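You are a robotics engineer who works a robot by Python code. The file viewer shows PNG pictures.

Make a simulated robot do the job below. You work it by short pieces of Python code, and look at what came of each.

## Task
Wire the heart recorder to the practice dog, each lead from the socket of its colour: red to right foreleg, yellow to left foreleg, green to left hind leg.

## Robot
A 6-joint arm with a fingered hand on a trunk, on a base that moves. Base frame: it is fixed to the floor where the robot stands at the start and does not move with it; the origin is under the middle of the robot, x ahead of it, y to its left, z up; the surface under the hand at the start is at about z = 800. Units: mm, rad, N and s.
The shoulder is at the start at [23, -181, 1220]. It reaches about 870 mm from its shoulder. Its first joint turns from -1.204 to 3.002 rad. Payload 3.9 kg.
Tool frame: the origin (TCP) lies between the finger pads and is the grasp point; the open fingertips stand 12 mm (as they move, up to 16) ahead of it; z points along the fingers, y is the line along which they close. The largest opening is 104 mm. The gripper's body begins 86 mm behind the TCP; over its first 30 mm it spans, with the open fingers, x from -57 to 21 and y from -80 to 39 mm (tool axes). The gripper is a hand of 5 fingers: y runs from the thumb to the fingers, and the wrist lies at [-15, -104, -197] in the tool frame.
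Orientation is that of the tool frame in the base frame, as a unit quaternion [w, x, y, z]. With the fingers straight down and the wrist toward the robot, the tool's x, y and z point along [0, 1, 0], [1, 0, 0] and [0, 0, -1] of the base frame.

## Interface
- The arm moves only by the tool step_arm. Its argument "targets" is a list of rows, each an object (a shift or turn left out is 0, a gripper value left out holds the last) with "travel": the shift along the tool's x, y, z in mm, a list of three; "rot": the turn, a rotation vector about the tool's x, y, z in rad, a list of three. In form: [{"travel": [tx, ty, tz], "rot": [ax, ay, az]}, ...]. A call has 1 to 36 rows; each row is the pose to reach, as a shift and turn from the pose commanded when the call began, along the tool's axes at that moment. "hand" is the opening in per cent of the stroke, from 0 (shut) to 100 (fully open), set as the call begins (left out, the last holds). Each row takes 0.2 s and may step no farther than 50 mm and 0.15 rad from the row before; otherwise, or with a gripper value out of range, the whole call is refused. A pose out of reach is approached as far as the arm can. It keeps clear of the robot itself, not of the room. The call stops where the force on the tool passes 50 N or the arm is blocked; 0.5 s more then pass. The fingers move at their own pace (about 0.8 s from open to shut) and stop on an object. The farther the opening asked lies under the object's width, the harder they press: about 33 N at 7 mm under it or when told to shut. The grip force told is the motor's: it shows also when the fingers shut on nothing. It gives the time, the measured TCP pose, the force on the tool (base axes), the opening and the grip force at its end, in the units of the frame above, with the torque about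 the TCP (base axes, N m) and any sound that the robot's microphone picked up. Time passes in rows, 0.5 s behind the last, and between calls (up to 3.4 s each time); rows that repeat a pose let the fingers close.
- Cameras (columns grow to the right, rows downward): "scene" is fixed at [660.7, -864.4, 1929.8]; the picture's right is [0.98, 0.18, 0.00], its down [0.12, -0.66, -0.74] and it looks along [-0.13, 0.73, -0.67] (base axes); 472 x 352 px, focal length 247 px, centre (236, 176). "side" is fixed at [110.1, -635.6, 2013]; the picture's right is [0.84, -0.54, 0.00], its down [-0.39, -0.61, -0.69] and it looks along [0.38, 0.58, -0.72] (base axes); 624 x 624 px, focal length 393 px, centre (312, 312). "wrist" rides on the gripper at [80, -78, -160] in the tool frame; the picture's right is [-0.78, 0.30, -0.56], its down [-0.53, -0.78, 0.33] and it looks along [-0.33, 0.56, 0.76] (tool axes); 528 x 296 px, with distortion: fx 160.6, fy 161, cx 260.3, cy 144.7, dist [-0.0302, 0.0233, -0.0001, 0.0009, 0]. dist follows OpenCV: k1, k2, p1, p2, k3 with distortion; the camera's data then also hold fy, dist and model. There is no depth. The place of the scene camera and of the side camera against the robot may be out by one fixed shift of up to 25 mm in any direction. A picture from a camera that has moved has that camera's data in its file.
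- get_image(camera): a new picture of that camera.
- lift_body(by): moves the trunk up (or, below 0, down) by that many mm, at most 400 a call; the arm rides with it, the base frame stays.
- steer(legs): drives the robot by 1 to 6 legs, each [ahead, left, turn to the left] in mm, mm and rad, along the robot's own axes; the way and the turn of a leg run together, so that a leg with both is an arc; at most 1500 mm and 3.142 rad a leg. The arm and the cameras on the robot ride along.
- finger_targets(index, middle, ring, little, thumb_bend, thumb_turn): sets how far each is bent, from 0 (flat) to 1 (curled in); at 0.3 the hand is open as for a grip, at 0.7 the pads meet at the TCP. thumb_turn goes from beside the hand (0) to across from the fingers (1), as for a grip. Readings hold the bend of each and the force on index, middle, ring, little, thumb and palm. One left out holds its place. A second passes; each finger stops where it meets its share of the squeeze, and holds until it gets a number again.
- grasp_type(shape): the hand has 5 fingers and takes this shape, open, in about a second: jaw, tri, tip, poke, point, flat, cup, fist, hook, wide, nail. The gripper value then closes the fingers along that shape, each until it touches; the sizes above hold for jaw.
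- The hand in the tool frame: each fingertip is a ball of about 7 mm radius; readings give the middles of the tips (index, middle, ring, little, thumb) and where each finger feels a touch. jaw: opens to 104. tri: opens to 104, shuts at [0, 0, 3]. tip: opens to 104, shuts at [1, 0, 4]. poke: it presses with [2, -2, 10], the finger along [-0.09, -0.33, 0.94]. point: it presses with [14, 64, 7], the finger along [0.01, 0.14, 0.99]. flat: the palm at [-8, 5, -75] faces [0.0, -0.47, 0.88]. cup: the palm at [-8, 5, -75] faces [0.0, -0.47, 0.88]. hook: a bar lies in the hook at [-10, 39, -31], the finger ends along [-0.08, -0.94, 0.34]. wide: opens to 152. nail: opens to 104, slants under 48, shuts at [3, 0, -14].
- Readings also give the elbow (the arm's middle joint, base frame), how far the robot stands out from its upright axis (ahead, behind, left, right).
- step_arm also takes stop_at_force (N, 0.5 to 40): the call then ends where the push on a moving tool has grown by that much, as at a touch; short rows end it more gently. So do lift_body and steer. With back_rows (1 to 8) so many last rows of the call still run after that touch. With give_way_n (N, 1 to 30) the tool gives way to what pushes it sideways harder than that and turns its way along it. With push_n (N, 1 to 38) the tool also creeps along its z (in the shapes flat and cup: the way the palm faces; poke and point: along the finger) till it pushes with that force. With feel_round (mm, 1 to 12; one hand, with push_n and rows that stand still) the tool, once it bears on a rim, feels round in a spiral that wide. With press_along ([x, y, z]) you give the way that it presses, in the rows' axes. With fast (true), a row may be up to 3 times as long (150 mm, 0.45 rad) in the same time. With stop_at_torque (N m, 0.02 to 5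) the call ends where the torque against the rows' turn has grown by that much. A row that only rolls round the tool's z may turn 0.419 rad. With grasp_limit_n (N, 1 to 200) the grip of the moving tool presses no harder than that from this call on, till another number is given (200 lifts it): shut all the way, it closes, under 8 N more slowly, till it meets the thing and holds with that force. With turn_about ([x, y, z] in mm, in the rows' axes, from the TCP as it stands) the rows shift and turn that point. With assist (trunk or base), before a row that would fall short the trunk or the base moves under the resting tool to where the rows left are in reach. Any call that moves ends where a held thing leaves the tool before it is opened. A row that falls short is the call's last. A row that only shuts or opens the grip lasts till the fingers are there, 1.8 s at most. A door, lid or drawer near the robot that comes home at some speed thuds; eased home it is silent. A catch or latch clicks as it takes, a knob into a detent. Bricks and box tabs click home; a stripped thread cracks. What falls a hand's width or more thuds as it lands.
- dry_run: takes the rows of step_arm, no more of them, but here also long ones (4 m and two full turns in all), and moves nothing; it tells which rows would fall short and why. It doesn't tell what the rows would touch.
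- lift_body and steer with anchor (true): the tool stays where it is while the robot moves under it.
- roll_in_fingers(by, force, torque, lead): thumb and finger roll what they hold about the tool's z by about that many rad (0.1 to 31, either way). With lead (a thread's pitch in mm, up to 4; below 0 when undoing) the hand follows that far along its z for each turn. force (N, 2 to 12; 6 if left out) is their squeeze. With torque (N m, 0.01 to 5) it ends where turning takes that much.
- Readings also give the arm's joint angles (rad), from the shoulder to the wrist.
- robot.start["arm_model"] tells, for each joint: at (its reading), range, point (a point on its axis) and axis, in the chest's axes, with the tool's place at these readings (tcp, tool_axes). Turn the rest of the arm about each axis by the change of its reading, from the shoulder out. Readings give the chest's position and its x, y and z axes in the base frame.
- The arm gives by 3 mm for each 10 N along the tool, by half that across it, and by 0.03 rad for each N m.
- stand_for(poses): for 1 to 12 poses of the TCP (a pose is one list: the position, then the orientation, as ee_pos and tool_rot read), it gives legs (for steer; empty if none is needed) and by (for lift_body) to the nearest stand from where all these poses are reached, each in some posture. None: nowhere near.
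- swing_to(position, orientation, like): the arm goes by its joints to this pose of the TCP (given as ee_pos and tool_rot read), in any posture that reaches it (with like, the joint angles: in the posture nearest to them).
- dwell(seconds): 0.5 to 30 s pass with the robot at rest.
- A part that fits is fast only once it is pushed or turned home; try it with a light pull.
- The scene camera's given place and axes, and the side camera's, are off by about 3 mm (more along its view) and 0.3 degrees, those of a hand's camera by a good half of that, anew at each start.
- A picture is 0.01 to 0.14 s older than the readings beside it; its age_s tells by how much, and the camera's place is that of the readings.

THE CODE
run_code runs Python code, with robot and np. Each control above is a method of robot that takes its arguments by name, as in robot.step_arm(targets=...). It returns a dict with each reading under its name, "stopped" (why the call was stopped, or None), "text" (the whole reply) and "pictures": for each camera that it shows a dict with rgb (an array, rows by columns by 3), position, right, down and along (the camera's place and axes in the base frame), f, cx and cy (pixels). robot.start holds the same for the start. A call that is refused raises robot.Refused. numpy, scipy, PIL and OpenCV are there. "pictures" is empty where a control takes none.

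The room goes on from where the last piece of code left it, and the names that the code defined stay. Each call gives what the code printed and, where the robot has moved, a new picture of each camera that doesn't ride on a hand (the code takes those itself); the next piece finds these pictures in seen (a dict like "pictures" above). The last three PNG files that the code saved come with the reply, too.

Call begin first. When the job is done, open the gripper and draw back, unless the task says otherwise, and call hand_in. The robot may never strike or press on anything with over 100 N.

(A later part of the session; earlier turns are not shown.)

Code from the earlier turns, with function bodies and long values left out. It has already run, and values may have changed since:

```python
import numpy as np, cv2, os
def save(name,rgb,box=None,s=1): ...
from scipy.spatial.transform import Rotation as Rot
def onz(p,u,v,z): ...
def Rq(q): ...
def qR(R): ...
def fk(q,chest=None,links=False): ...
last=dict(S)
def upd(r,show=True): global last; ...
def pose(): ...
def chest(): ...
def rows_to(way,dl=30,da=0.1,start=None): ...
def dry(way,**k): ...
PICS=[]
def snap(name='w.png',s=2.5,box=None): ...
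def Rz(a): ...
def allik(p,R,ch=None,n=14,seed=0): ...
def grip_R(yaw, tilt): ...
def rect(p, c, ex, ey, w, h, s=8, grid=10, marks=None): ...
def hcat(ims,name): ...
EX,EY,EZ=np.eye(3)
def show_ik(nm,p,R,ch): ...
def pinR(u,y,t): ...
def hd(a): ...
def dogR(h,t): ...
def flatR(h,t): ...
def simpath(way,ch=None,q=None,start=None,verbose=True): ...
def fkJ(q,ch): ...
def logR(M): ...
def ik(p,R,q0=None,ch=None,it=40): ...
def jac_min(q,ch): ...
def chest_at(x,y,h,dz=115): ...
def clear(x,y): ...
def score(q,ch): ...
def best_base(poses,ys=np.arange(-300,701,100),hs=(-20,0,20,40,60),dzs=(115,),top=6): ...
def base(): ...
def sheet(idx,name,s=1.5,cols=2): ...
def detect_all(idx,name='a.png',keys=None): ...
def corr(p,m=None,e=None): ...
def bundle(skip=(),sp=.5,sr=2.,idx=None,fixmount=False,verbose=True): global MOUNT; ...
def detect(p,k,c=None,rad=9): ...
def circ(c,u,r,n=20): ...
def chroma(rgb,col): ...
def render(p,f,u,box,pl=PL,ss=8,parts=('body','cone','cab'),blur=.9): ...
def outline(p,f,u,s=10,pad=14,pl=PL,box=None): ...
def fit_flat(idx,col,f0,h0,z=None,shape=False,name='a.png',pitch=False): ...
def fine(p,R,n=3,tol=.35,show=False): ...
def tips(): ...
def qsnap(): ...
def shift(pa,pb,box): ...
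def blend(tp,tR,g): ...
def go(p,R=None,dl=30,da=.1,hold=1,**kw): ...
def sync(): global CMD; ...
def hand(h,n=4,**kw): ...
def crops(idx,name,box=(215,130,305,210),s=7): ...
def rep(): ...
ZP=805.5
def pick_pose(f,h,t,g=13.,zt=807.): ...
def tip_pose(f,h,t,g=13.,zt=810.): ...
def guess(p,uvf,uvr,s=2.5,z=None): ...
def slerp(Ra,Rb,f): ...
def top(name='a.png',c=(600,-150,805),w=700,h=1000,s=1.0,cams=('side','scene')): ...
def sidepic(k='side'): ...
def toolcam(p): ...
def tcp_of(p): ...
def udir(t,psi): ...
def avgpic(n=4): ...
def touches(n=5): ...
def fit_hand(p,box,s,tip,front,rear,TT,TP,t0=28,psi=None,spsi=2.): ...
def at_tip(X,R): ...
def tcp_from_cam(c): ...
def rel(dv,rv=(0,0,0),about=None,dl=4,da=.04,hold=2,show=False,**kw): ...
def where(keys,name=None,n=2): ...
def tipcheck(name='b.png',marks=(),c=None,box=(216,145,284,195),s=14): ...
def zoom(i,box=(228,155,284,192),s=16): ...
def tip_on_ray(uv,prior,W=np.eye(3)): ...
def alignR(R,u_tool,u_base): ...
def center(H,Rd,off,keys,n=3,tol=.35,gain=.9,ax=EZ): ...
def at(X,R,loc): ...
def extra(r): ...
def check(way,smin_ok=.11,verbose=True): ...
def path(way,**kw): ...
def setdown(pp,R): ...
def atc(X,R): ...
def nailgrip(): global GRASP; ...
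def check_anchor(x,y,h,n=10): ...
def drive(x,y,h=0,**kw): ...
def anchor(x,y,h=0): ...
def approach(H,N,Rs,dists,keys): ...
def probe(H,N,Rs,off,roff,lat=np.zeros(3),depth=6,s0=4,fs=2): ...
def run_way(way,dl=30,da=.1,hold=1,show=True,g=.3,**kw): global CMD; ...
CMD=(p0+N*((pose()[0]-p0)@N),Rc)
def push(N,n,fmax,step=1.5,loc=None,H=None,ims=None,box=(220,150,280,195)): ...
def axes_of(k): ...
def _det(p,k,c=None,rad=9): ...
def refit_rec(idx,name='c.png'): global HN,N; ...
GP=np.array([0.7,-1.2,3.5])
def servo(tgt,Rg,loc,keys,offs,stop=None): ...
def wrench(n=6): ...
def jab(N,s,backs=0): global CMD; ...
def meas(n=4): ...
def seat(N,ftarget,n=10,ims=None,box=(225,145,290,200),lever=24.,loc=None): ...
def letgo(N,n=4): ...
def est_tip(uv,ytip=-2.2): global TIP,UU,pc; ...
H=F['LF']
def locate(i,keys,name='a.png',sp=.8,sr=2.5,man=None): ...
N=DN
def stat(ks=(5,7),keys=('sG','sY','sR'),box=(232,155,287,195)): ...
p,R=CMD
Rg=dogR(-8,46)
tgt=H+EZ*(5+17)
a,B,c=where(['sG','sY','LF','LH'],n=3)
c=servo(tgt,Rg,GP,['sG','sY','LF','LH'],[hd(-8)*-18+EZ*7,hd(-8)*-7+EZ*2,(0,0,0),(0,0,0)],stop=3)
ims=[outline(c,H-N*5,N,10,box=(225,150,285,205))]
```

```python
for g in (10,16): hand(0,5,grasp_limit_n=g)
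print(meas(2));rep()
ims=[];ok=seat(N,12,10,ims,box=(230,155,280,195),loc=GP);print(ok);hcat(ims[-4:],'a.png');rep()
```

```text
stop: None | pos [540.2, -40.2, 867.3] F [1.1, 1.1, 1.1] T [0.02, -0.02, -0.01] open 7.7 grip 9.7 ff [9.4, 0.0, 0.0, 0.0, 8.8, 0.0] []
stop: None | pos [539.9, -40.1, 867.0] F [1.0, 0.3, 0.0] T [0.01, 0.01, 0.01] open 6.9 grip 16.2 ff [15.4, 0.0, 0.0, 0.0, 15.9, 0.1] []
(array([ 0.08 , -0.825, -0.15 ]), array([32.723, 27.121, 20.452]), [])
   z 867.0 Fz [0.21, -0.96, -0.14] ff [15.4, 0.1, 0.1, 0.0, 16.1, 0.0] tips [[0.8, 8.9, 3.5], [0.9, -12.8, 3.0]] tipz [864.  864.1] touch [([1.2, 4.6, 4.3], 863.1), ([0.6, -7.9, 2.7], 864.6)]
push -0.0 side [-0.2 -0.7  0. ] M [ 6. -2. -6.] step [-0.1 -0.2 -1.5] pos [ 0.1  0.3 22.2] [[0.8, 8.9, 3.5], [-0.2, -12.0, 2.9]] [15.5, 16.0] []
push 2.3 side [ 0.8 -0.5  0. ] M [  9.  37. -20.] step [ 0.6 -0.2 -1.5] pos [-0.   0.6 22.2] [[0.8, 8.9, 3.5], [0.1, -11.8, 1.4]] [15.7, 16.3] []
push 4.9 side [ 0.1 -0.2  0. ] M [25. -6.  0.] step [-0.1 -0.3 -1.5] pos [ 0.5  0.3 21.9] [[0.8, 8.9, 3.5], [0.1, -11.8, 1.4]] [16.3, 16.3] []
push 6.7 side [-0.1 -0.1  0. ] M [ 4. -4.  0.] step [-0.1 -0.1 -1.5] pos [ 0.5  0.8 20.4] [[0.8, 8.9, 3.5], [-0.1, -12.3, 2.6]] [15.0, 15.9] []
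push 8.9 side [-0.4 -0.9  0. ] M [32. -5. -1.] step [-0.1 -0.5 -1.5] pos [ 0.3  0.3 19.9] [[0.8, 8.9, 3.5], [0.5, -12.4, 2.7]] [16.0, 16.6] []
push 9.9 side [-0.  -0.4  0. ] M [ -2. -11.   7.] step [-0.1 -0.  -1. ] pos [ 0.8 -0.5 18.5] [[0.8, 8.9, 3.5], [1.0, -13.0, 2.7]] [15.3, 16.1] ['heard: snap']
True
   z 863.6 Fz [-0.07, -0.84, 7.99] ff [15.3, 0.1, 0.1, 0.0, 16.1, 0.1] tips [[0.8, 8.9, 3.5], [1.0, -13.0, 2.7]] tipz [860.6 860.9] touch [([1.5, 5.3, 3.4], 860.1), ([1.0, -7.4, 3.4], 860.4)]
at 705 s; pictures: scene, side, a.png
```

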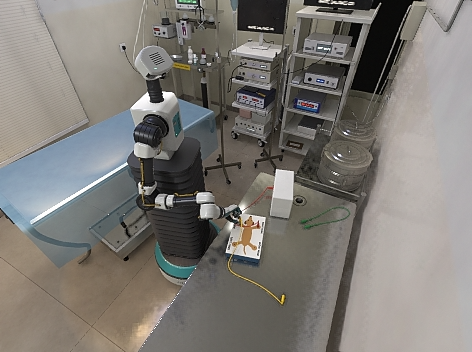

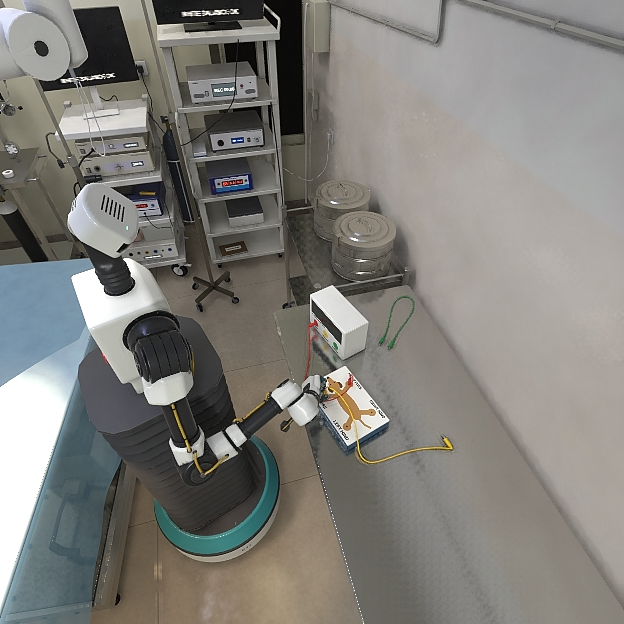

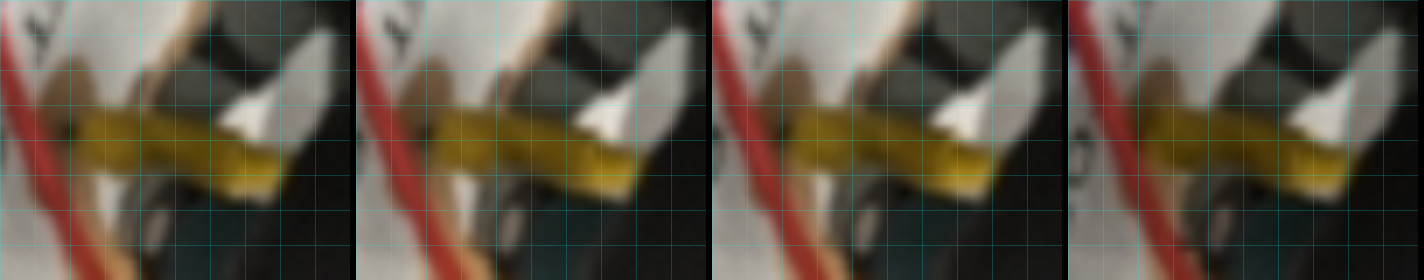

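```python
seat(N,12.5,4,None,loc=GP);print(meas(2))
letgo(N)
p,R=CMD
path([(p+hd(-8)*-18+EZ*8,R),(p+hd(-8)*-36+EZ*22,R)],dl=8,show=False)
a,B,c=where(['sY','sG','LH'],n=3)
hcat([outline(c,H-N*k,N,10,pad=16) for k in (0,3)],'a.png')
top('b.png',(720,-100,805),700,900,1.0)
```

```text
push 6.9 side [ 0.3 -0.9  0. ] M [  9.  16. -13.] step [ 0.2 -0.3 -1.5] pos [ 0.9  0.3 16.6] [[0.8, 8.9, 3.5], [1.0, -13.0, 2.7]] [15.7, 16.2] []
push 7.9 side [ 0.6 -0.3  0. ] M [ 3. 21. -1.] step [ 0.3 -0.1 -1.5] pos [ 0.8  0.2 16.2] [[0.8, 8.9, 3.5], [1.0, -13.0, 2.7]] [16.1, 16.5] []
push 9.8 side [-0.9 -0.   0. ] M [ 30. -24. -12.] step [-0.4 -0.3 -1.4] pos [ 0.8  0.1 16. ] [[0.8, 8.9, 3.5], [0.2, -11.2, 2.0]] [16.6, 16.3] []
push 11.8 side [-0.4  0.5  0. ] M [25. -3. -0.] step [-0.1 -0.2 -0.3] pos [ 0.7  0.  15.9] [[0.8, 8.9, 3.5], [0.2, -11.2, 2.0]] [16.7, 16.2] []
(array([-0.2  ,  0.775, 12.065]), array([ 25.649, -21.64 ,  24.474]), [])
stop: None | pos [540.4, -42.5, 863.0] F [0.4, 0.0, 0.3] T [0.0, -0.01, 0.02] open 33.1 grip 0.0 ff [0.0, 0.0, 0.0, 0.1, 0.0, 0.1] []
[523. -40. 871.] q [-0.26  0.33  2.04  0.88 -0.95 -1.69] smin 0.32 err 0.000 q2min 0.32 elbow [  69. -111. 1027.]
[505. -37. 885.] q [-0.32  0.35  2.12  0.86 -0.94 -1.64] smin 0.30 err 0.000 q2min 0.34 elbow [  51. -119. 1033.]
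pose corr [-0.3  0.6  0.1 -3.3 -1.4  0.1] res {'sY': [-0.2, 0.5]}
at 725 s; pictures: scene, side, a.png, b.png
```

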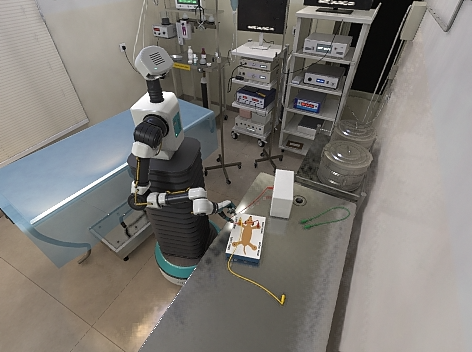

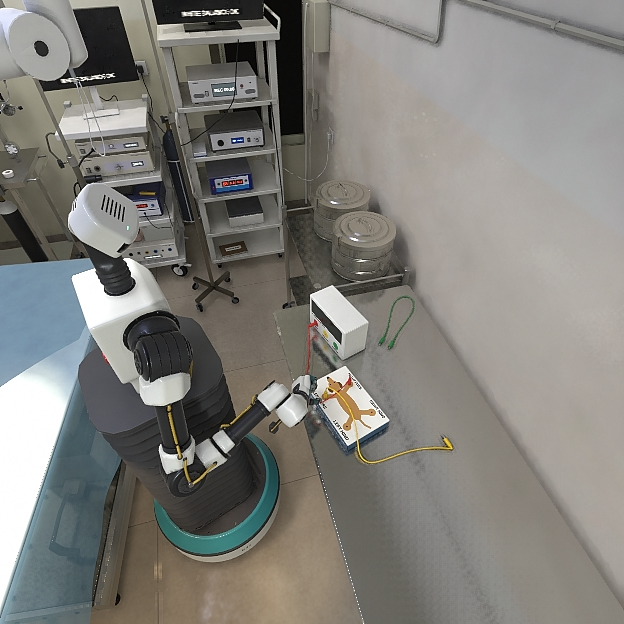

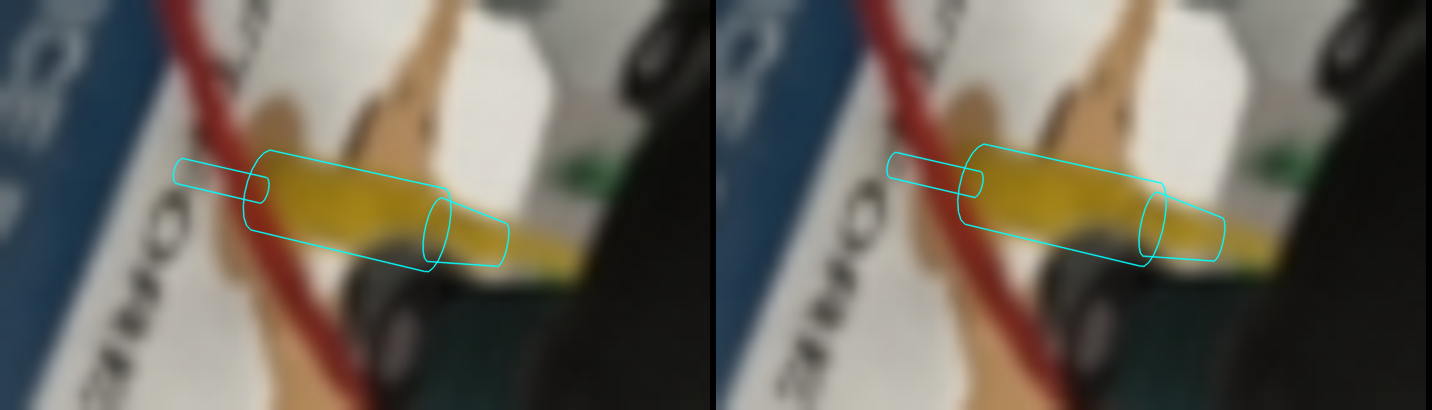

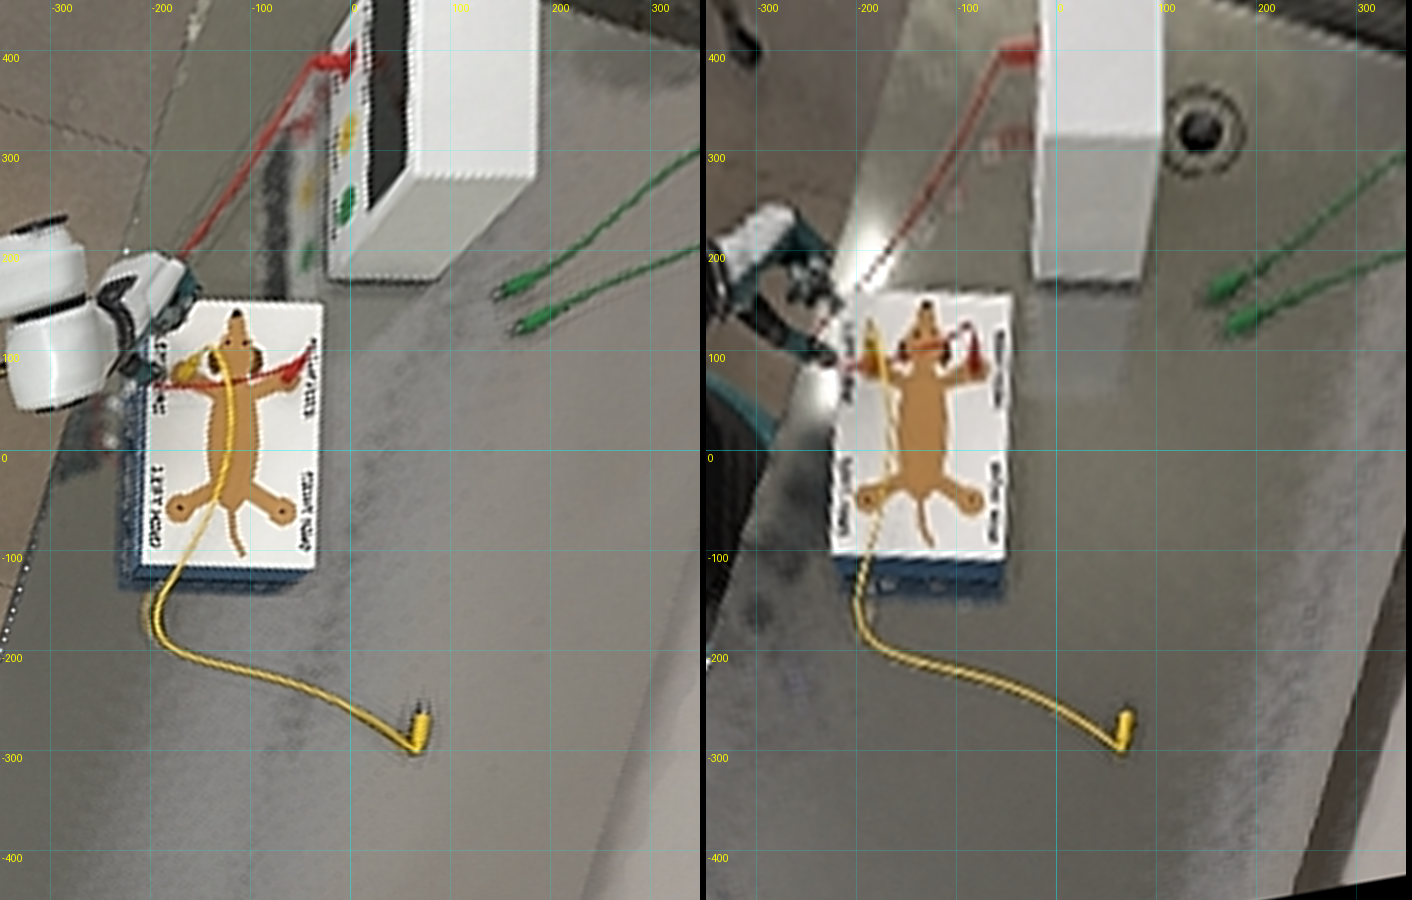

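```python
f0=np.array([790,-365,ZP]);h0=83
pp,Rp=pick_pose(f0,h0,28,g=13.5)
o=best_base([(pp,Rp),(pp+[0,0,100],Rp)],ys=np.arange(-300,201,100),hs=(-20,0,20))
print(base(),last['joint angles'])
p,R=CMD
way=[(p+np.array([-10,0,70]),R),(np.array([500,-70,1010.]),slerp(R,Rp,.25)),(np.array([560,-170,1020.]),slerp(R,Rp,.6)),(np.array([650,-260,1000.]),Rp)]
print(check(way))
```

```text
-9 (34, np.int64(-300), -20, 115) [None]
-9 (34, np.int64(-300), 0, 115) [None]
-9 (34, np.int64(-300), 20, 115) [None]
-9 (-43, np.int64(-300), -20, 115) [None]
-9 (-43, np.int64(-300), 0, 115) [None]
-9 (-43, np.int64(-300), 20, 115) [None]
[108.4   174.7    -0.003] [-0.316, 0.326, 0.0, 2.133, 0.834, -0.962, -1.642]
[494. -37. 955.] q [-0.35  0.48  2.33  0.82 -1.   -1.4 ] smin 0.23 err 0.000 q2min 0.37 elbow [  47. -159. 1052.]
[ 500.  -70. 1010.] q [-0.36  0.86  2.4   0.81 -0.82 -0.59] smin 0.14 err 0.000 q2min 0.53 elbow [  70. -256. 1125.]
[ 560. -170. 1020.] q [-0.19  1.12  2.06  1.15 -0.7  -0.07] smin 0.13 err 0.000 q2min 0.92 elbow [ 122. -304. 1192.]
[ 650. -260. 1000.] q [ 0.41  0.77  1.38  1.15 -1.18  0.13] smin 0.18 err 0.000 q2min 0.77 elbow [ 242. -236. 1132.]
True
at 725 s; pictures: none, as the robot has not moved
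```

```python
print(pp.round(),(pp+Rp@np.array([-15,-104,-197])).round(),last['chest position'])
o=best_base([(pp,Rp),(pp+[0,0,100],Rp)],ys=np.arange(-300,201,100),hs=(-40,-20,0,20),dzs=(0,50,115))
quat=lambda R:np.roll(Rot.from_matrix(R).as_quat(),1).tolist()
print(robot.stand_for(poses=[pp.tolist()+quat(Rp)])['text'])
```

```text
[ 789. -374.  793.] [ 673. -466.  960.] [80.4, 171.5, 1336.3]
0.82 (66, np.int64(-200), 20, 0) [[0.56, 0.45, 1.11, 0.65, -0.91, 0.36], [0.58, 0.53, 1.36, 0.64, -1.15, 0.52]]
0.74 (98, np.int64(-100), 20, 0) [[0.4, 0.68, 1.18, 0.94, -0.87, 0.29], [0.38, 0.82, 1.43, 0.96, -1.03, 0.51]]
0.44 (98, np.int64(-100), 20, 50) [[0.47, 0.61, 0.94, 0.98, -0.79, 0.1], [0.38, 0.74, 1.29, 0.93, -0.96, 0.39]]
0.43 (130, np.int64(0), 20, 0) [[0.29, 0.89, 1.08, 1.31, -0.82, 0.07], [0.17, 1.12, 1.36, 1.37, -0.85, 0.35]]
0.35 (34, np.int64(-300), 20, 0) [[0.75, 0.24, 0.87, 0.42, -0.83, 0.4], [0.76, 0.28, 1.17, 0.38, -1.12, 0.51]]
0.31 (66, np.int64(-200), 20, 50) [[0.61, 0.41, 0.86, 0.7, -0.76, 0.21], [0.56, 0.48, 1.22, 0.63, -1.02, 0.44]]
legs: [[150.0, -150.0, 0.0]]
by: -200.0
at 725 s; pictures: scene, side
```

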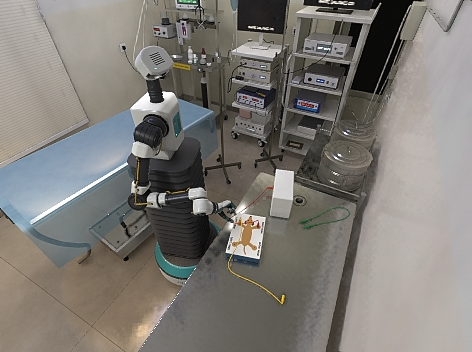

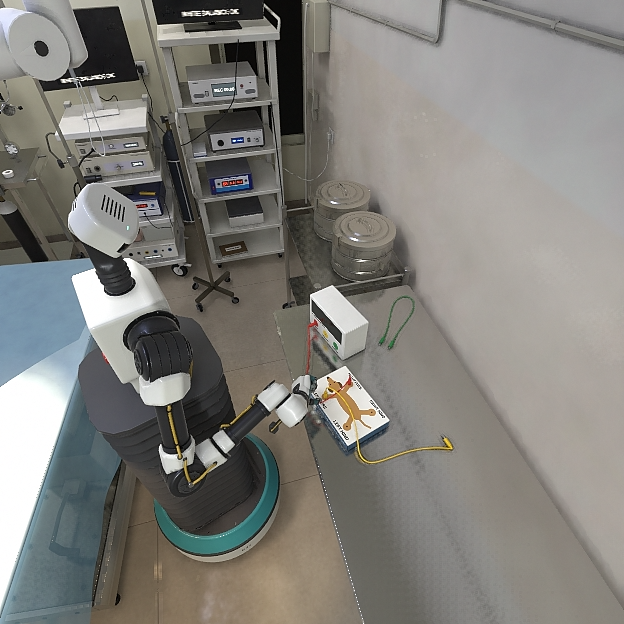

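```python
Rq0=flatR(63,28)
p,R=CMD
way=[(p+np.array([-10,0,70]),R),(np.array([520,-70,1010.]),slerp(R,Rq0,.25)),(np.array([590,-150,1030.]),slerp(R,Rq0,.6)),(np.array([660,-240,1050.]),Rq0)]
path(way,show=False)
drive(85,-140,20)
r=upd(robot.lift_body(by=-115));sync();print(last['chest position'],last['joint angles'],CMD[0])
print({k:v for k,v in last.items() if 'stand' in k or 'out' in k})
snap()
```

```text
[494. -37. 955.] q [-0.35  0.48  2.33  0.82 -1.   -1.4 ] smin 0.23 err 0.000 q2min 0.37 elbow [  47. -159. 1052.]
[ 520.  -70. 1010.] q [-0.29  0.7   2.36  0.73 -0.89 -0.61] smin 0.19 err 0.000 q2min 0.51 elbow [  75. -218. 1086.]
[ 590. -150. 1030.] q [-0.06  0.8   2.1   0.74 -0.92  0.14] smin 0.19 err 0.000 q2min 0.72 elbow [ 137. -243. 1105.]
[ 660. -240. 1050.] q [ 0.33  0.74  1.69  0.77 -1.19  0.72] smin 0.25 err 0.000 q2min 0.74 elbow [ 226. -229. 1116.]
stop: None | pos [748.9, -332.5, 1050.9] F [-0.9, 0.3, -0.7] T [0.01, -0.01, -0.02] open 32.6 grip 0.1 ff [0.1, 0.0, 0.0, 0.0, 0.0, 0.1] []
base [  88.    -139.2      0.363] []
stop: None | pos [749.6, -333.1, 938.1] F [-0.3, 0.5, 0.0] T [-0.01, 0.01, 0.03] open 32.6 grip 0.0 ff [0.0, 0.0, 0.0, 0.0, 0.0, 0.0] []
[74.1, -148.2, 1220.1] [0.312, 0.796, 0.0, 1.77, 0.785, -1.185, 0.791] [ 749.6 -333.1  938.1]
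{'stands out': [590.0, 322.0, 287.0, 510.0]}
pic 187
at 739 s; pictures: scene, side, w.png
```

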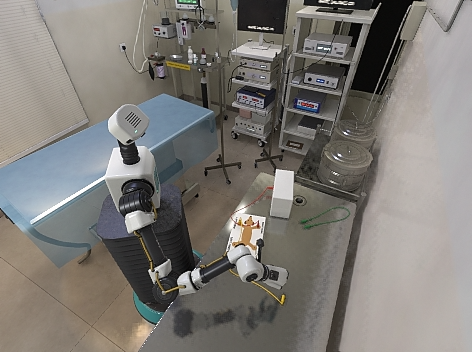

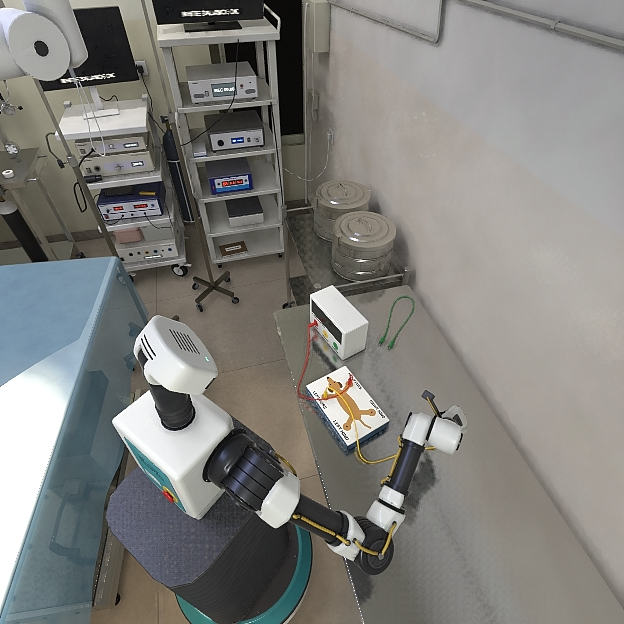

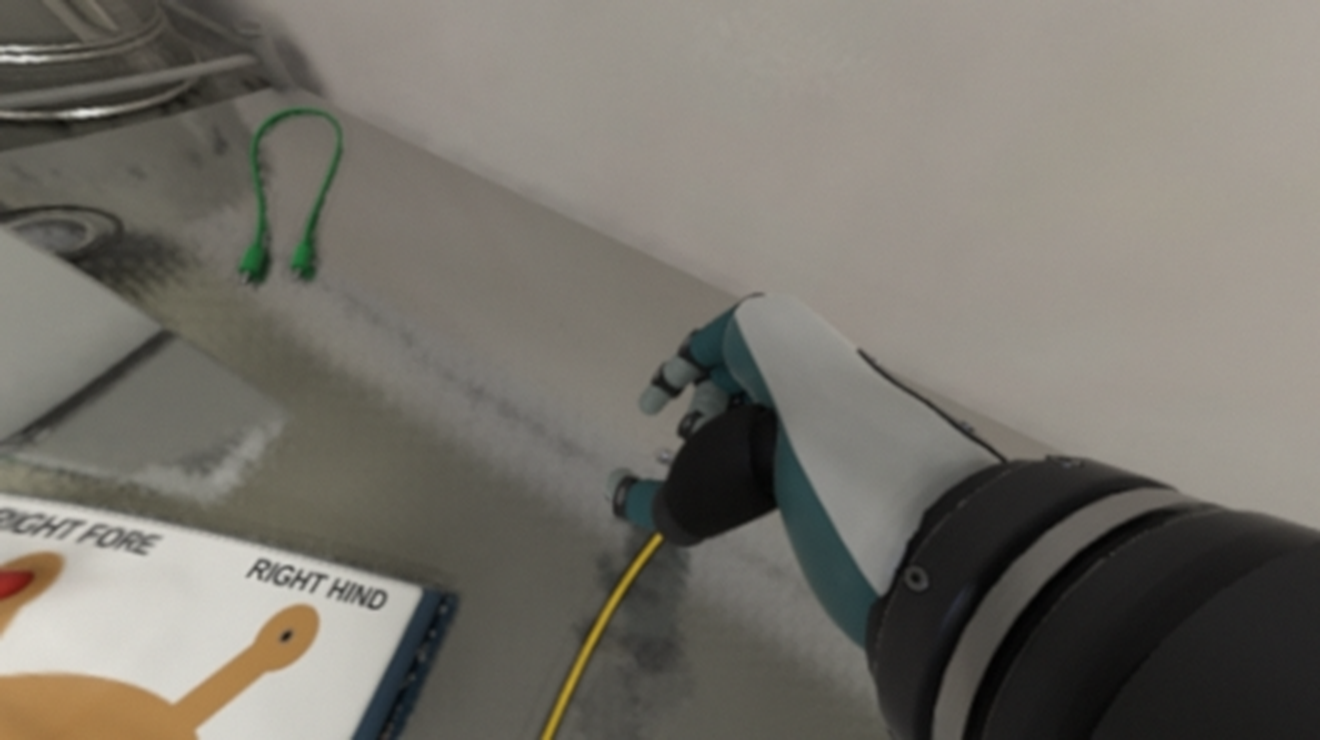

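```python
upd(robot.grasp_type(shape='nail'));hand(22,6,grasp_limit_n=5);sync()
idx=[]
for off in ([0,-55,60],[-5,-30,40]):
    path([(pp+np.array(off,float),Rp)],show=False,hold=2);avgpic(3);idx.append(len(PICS)-1)
save('w.png',PICS[idx[0]]['rgb'],None,2.5);save('b.png',PICS[idx[1]]['rgb'],None,2.5);print(idx)
hcat([outline(corr(PICS[i]),f0,hd(h0),8,16) for i in idx],'a.png')
```

```text
stop: None | pos [748.5, -332.4, 936.1] F [-0.8, 0.1, 0.2] T [-0.03, 0.01, -0.02] open 100.8 grip 0.1 ff [0.1, 0.0, 0.0, 0.1, 0.0, 0.1] []
stop: None | pos [748.5, -332.4, 935.6] F [-0.5, -0.1, -0.9] T [-0.01, -0.01, -0.02] open 23.2 grip 0.0 ff [0.0, 0.0, 0.0, 0.1, 0.1, 0.1] []
[ 789. -429.  853.] q [ 0.41  0.81  1.27  1.   -0.96  0.36] smin 0.25 err 0.000 q2min 0.81 elbow [ 359. -485. 1015.]
[ 784. -404.  833.] q [ 0.38  0.74  1.3   0.93 -0.94  0.4 ] smin 0.26 err 0.000 q2min 0.74 elbow [ 353. -472.  998.]
[188, 189]
at 745 s; pictures: scene, side, w.png, b.png, a.png
```

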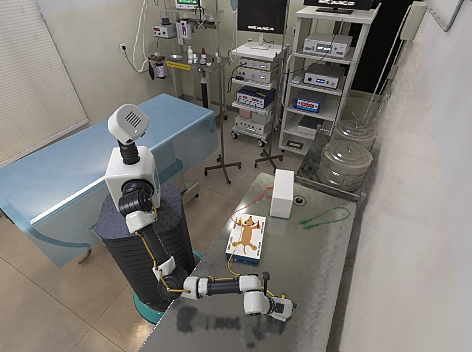

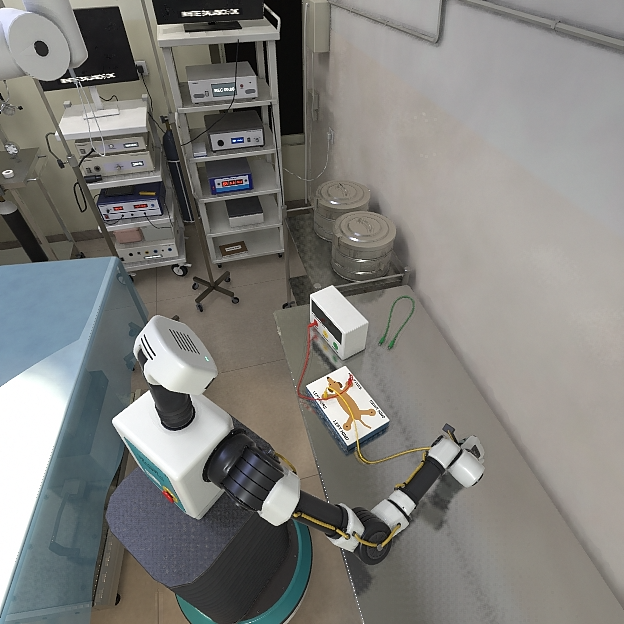

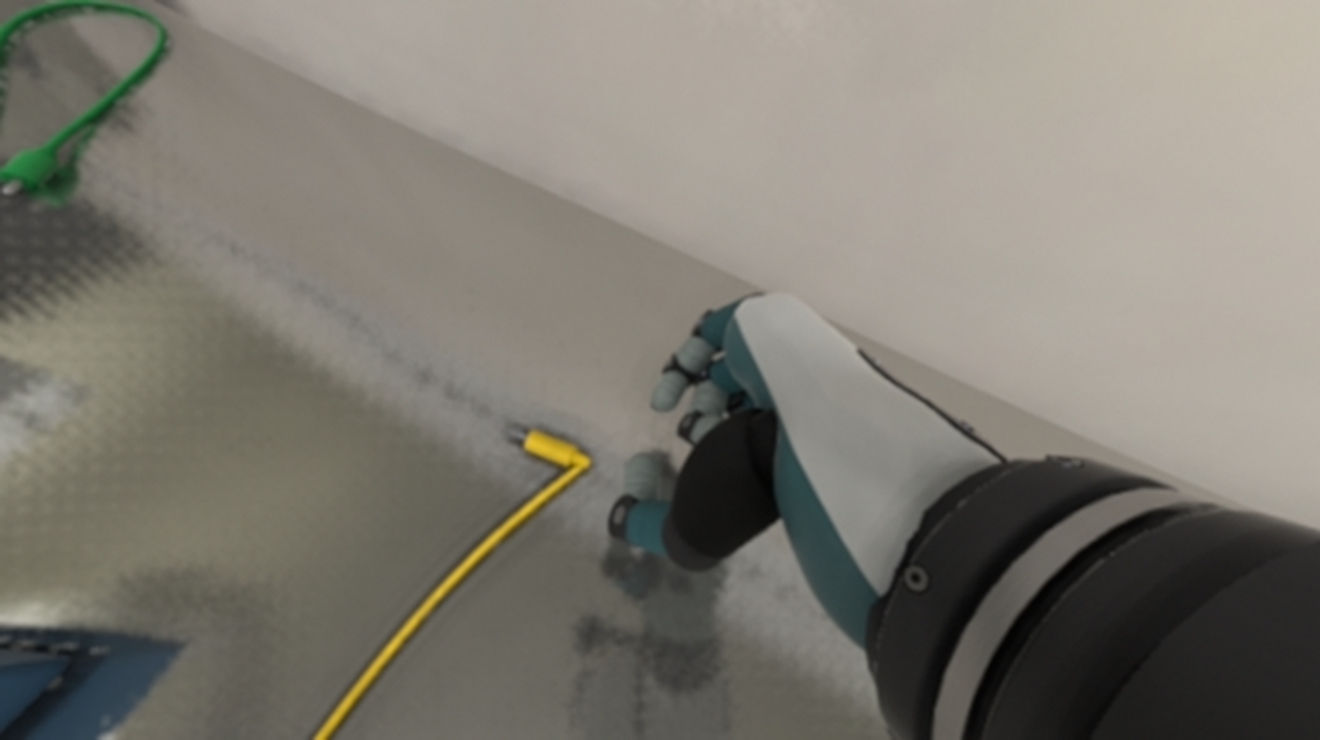

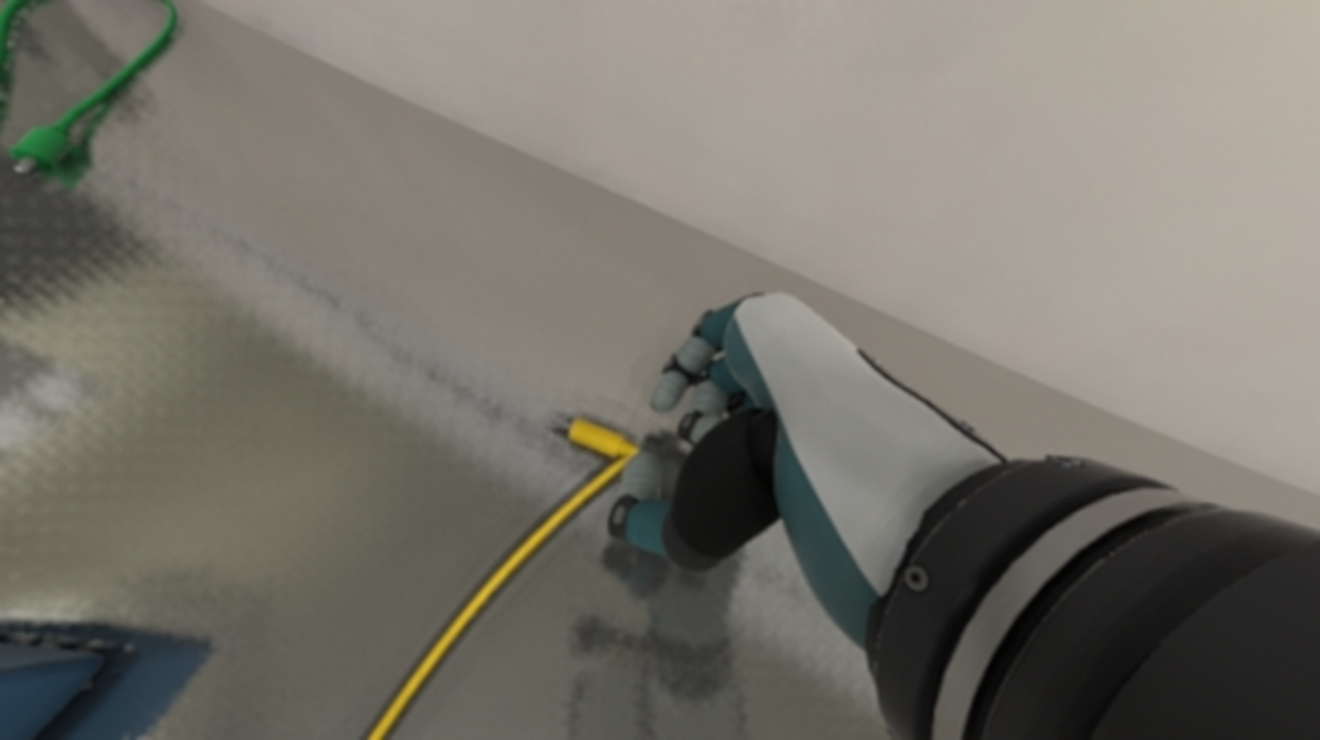

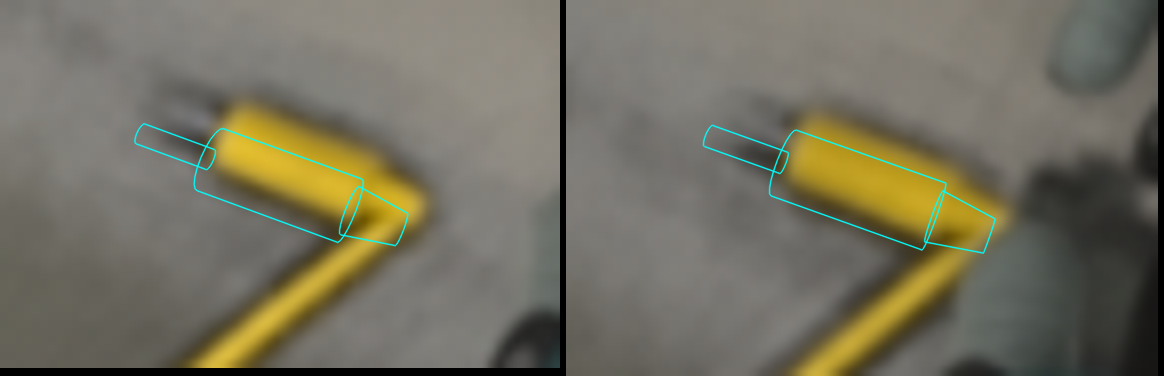

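```python
f,h,u=fit_flat(idx,'y',f0+[4,0,0],h0,z=ZP,name='b.png')
f,h,u=fit_flat(idx[-1:],'y',f,h,z=ZP,name='b.png')
c=corr(PICS[idx[1]])
for uv in [(610,472),(560,512),(500,575),(440,650)]:
    X=onz(c,uv[0]/2.5,uv[1]/2.5,802.5);print('cable along %.1f thumbside %.1f'%((X-f)@u,(X-f)@hd(h+90)))
pp,Rp=pick_pose(f,h,28,g=13.5)
setdown(pp,Rp);avgpic(2);zoom(len(PICS)-1,(215,135,300,215),10).save('a.png')
```

```text
plug [ 794.2  -367.55  805.5    79.57    5.9    27.5     0.  ] rms 0.244
plug [ 793.27 -367.38  805.5    80.13    5.9    27.5     0.  ] rms 0.221
cable along -27.8 thumbside 13.5
cable along -12.9 thumbside 42.0
cable along -0.6 thumbside 77.0
cable along 7.2 thumbside 109.6
[ 792. -376.  823.] q [ 0.4   0.65  1.3   0.78 -0.93  0.49] smin 0.28 err 0.000 q2min 0.65 elbow [ 357. -446.  983.]
off [ 1.21 -1.21 15.62]
   z 795.0 Fz [-0.15, -0.09, 2.37] ff [0.0, 0.0, 0.0, 0.0, 0.2, 0.0] tips [[3.0, 19.4, -14.2], [1.9, -20.3, -15.8]] tipz [809.  809.8] touch []
at 751 s; pictures: scene, side, b.png, a.png
```

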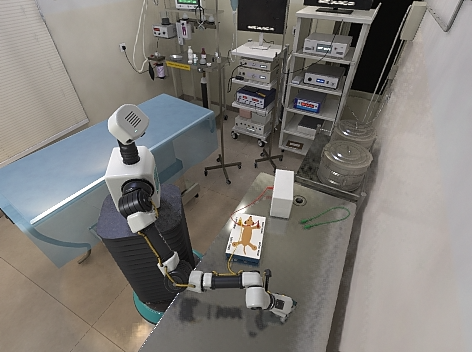

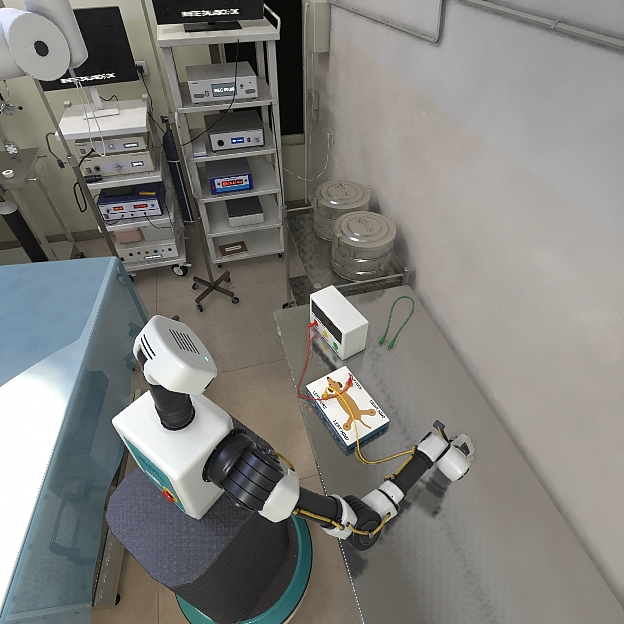

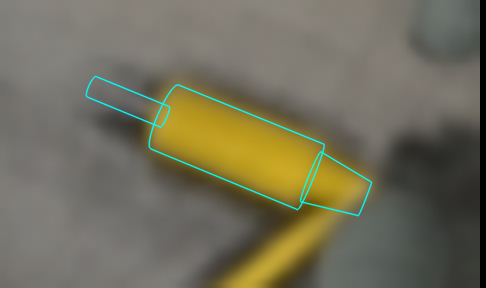

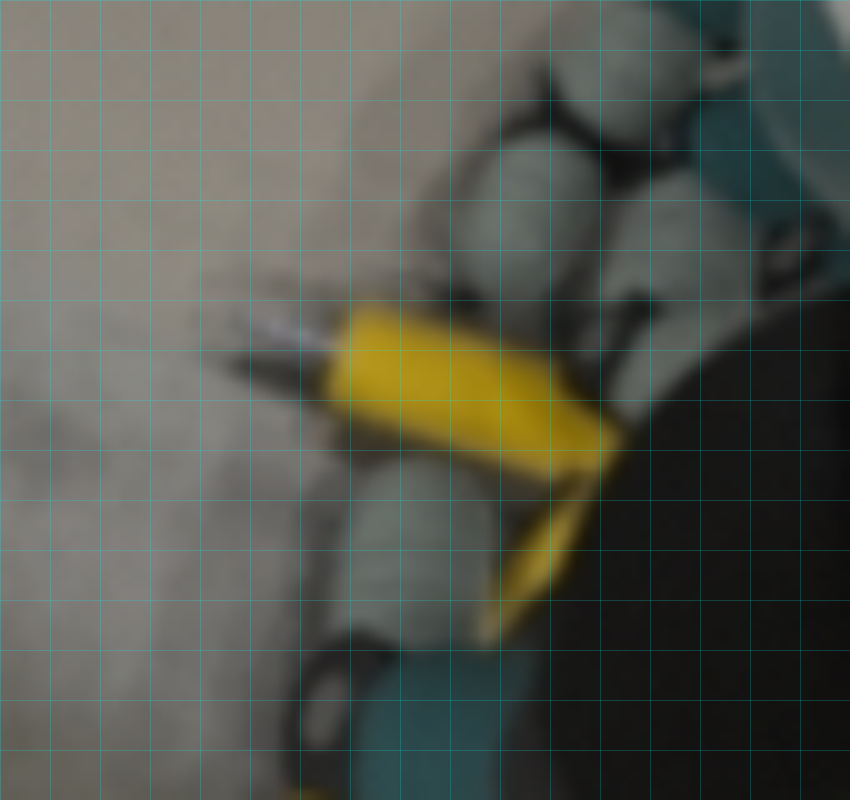

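```python
def zr():
    a,B=pose();avgpic(1);a2,B2=tcp_of(PICS[-1]);print('   z',a[2].round(1),a2[2].round(1),'cmd',CMD[0].round(1),last.get('mean force'),last['finger forces'])
zr()
go(pp+[0,0,14],Rp,dl=4,show=False)
p2=pp+u*14
go(p2+[0,0,12],Rp,dl=5,show=False)
r=go(p2+[0,0,-7],Rp,dl=1,stop_at_force=3,hold=0,show=False);r=upd(robot.step_arm(targets=[{}]*3),False);rep();zr()
avgpic(2);zoom(len(PICS)-1,(215,135,300,225),10).save('a.png')
```

```text
z 795.0 793.5 cmd [ 792.3 -376.6  795.1] [-0.15, -0.09, 2.37] [0.0, 0.0, 0.0, 0.0, 0.2, 0.0]
   z 796.5 Fz [0.25, -0.3, 2.45] ff [0.0, 2.2, 0.0, 0.0, 0.0, 0.0] tips [[3.0, 19.4, -14.2], [3.3, -19.7, -15.3]] tipz [810.4 811.6] touch [([-13.5, 0.7, -24.7], 812.0)]
   z 796.5 795.7 cmd [ 794.6 -362.7  796.5] [0.25, -0.3, 2.45] [0.0, 2.2, 0.0, 0.0, 0.0, 0.0]
at 757 s; pictures: scene, side, a.png
```

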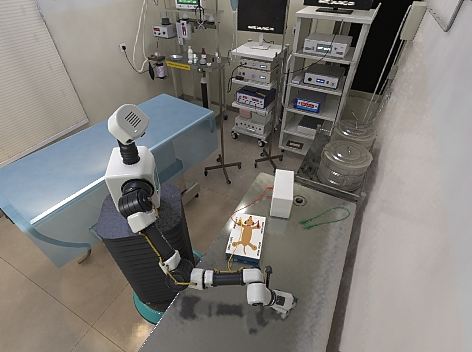

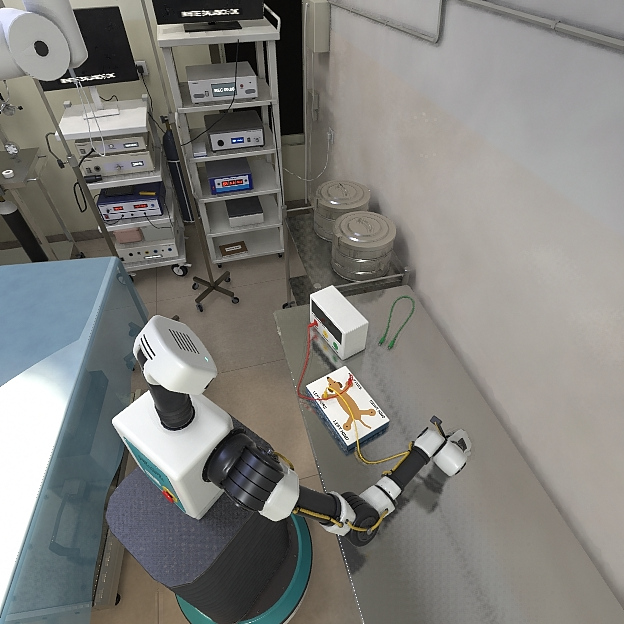

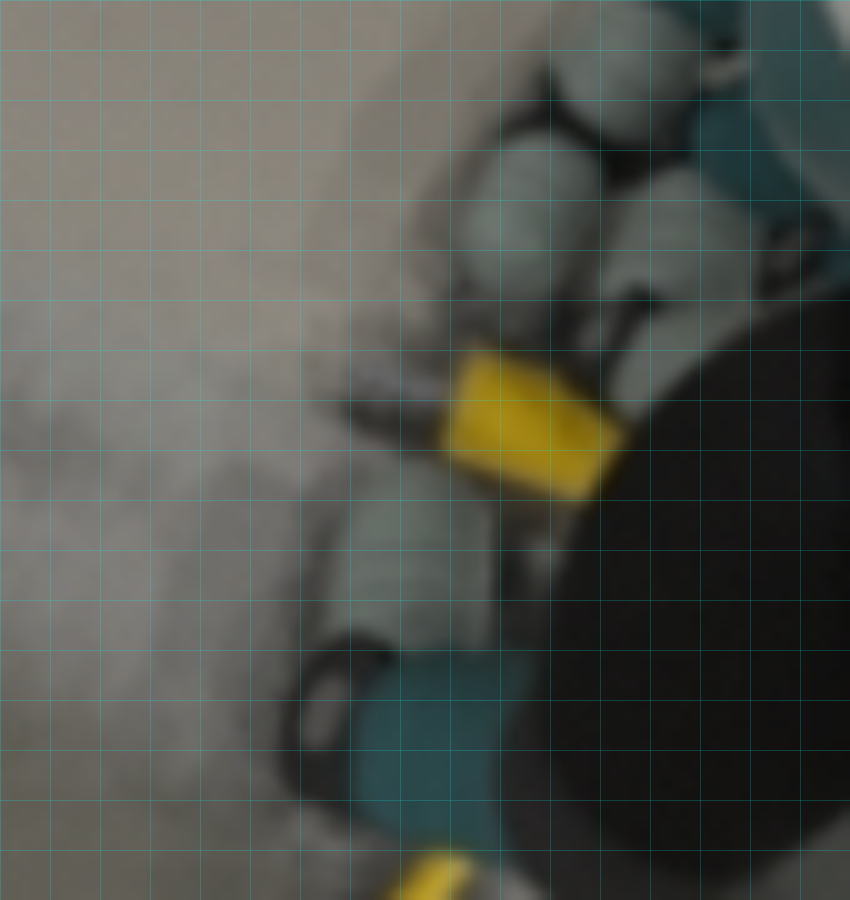

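```python
go(p2+[0,0,14],Rp,dl=4,show=False)
go(pp+[0,0,12],Rp,dl=5,show=False)
r=go(pp+[0,0,-7],Rp,dl=1,stop_at_force=3,hold=0,show=False);r=upd(robot.step_arm(targets=[{}]*3),False);rep();zr()
avgpic(2);zoom(len(PICS)-1,(215,135,300,225),8).save('b.png')
ok=nailgrip();print(ok)
```

```text
z 794.8 Fz [0.07, 0.28, 1.31] ff [0.0, 0.1, 0.1, 0.0, 0.0, 0.0] tips [[3.0, 19.4, -14.2], [2.3, -18.8, -16.0]] tipz [808.8 810. ] touch []
   z 794.8 794.4 cmd [ 792.2 -376.6  793.6] [0.07, 0.28, 1.31] [0.0, 0.1, 0.1, 0.0, 0.0, 0.0]
   z 794.6 Fz [-0.32, 0.05, 2.78] ff [7.1, 0.0, 0.0, 0.0, 7.2, 0.0] tips [[4.6, 8.5, -14.1], [3.3, -14.2, -14.3]] tipz [809.2 808.7] touch [([3.0, 5.0, -13.7], 808.1), ([4.1, -8.3, -11.5], 806.6)]
   z 798.0 Fz [-0.42, 0.09, -0.42] ff [4.0, 0.0, 0.0, 0.1, 3.8, 0.1] tips [[2.9, 9.3, -12.8], [2.5, -14.5, -15.4]] tipz [810.7 812.7] touch [([1.9, 4.1, -12.1], 809.6), ([2.6, -7.3, -12.8], 810.5)]
stop: None | pos [792.3, -375.9, 798.1] F [0.5, 0.0, 0.1] T [-0.01, -0.03, 0.02] open 6.4 grip 3.8 ff [4.4, 0.1, 0.0, 0.0, 4.3, 0.0] []
stop: None | pos [792.3, -375.9, 798.0] F [0.1, 0.3, 0.3] T [0.01, 0.0, 0.04] open 5.2 grip 5.7 ff [6.3, 0.0, 0.0, 0.0, 6.2, 0.1] []
stop: None | pos [792.3, -375.9, 798.0] F [0.5, -1.1, -0.2] T [0.04, -0.01, 0.01] open 5.0 grip 8.2 ff [8.3, 0.1, 0.0, 0.0, 8.2, 0.0] []
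   z 798.0 Fz [0.31, 0.0, -0.26] ff [8.3, 0.1, 0.0, 0.0, 8.2, 0.0] tips [[3.3, 8.0, -12.6], [2.4, -13.8, -14.6]] tipz [810.7 812. ] touch [([2.9, 4.4, -13.0], 810.8), ([2.6, -8.2, -12.6], 810.3)]
True
at 773 s; pictures: scene, side, b.png, a.png
```

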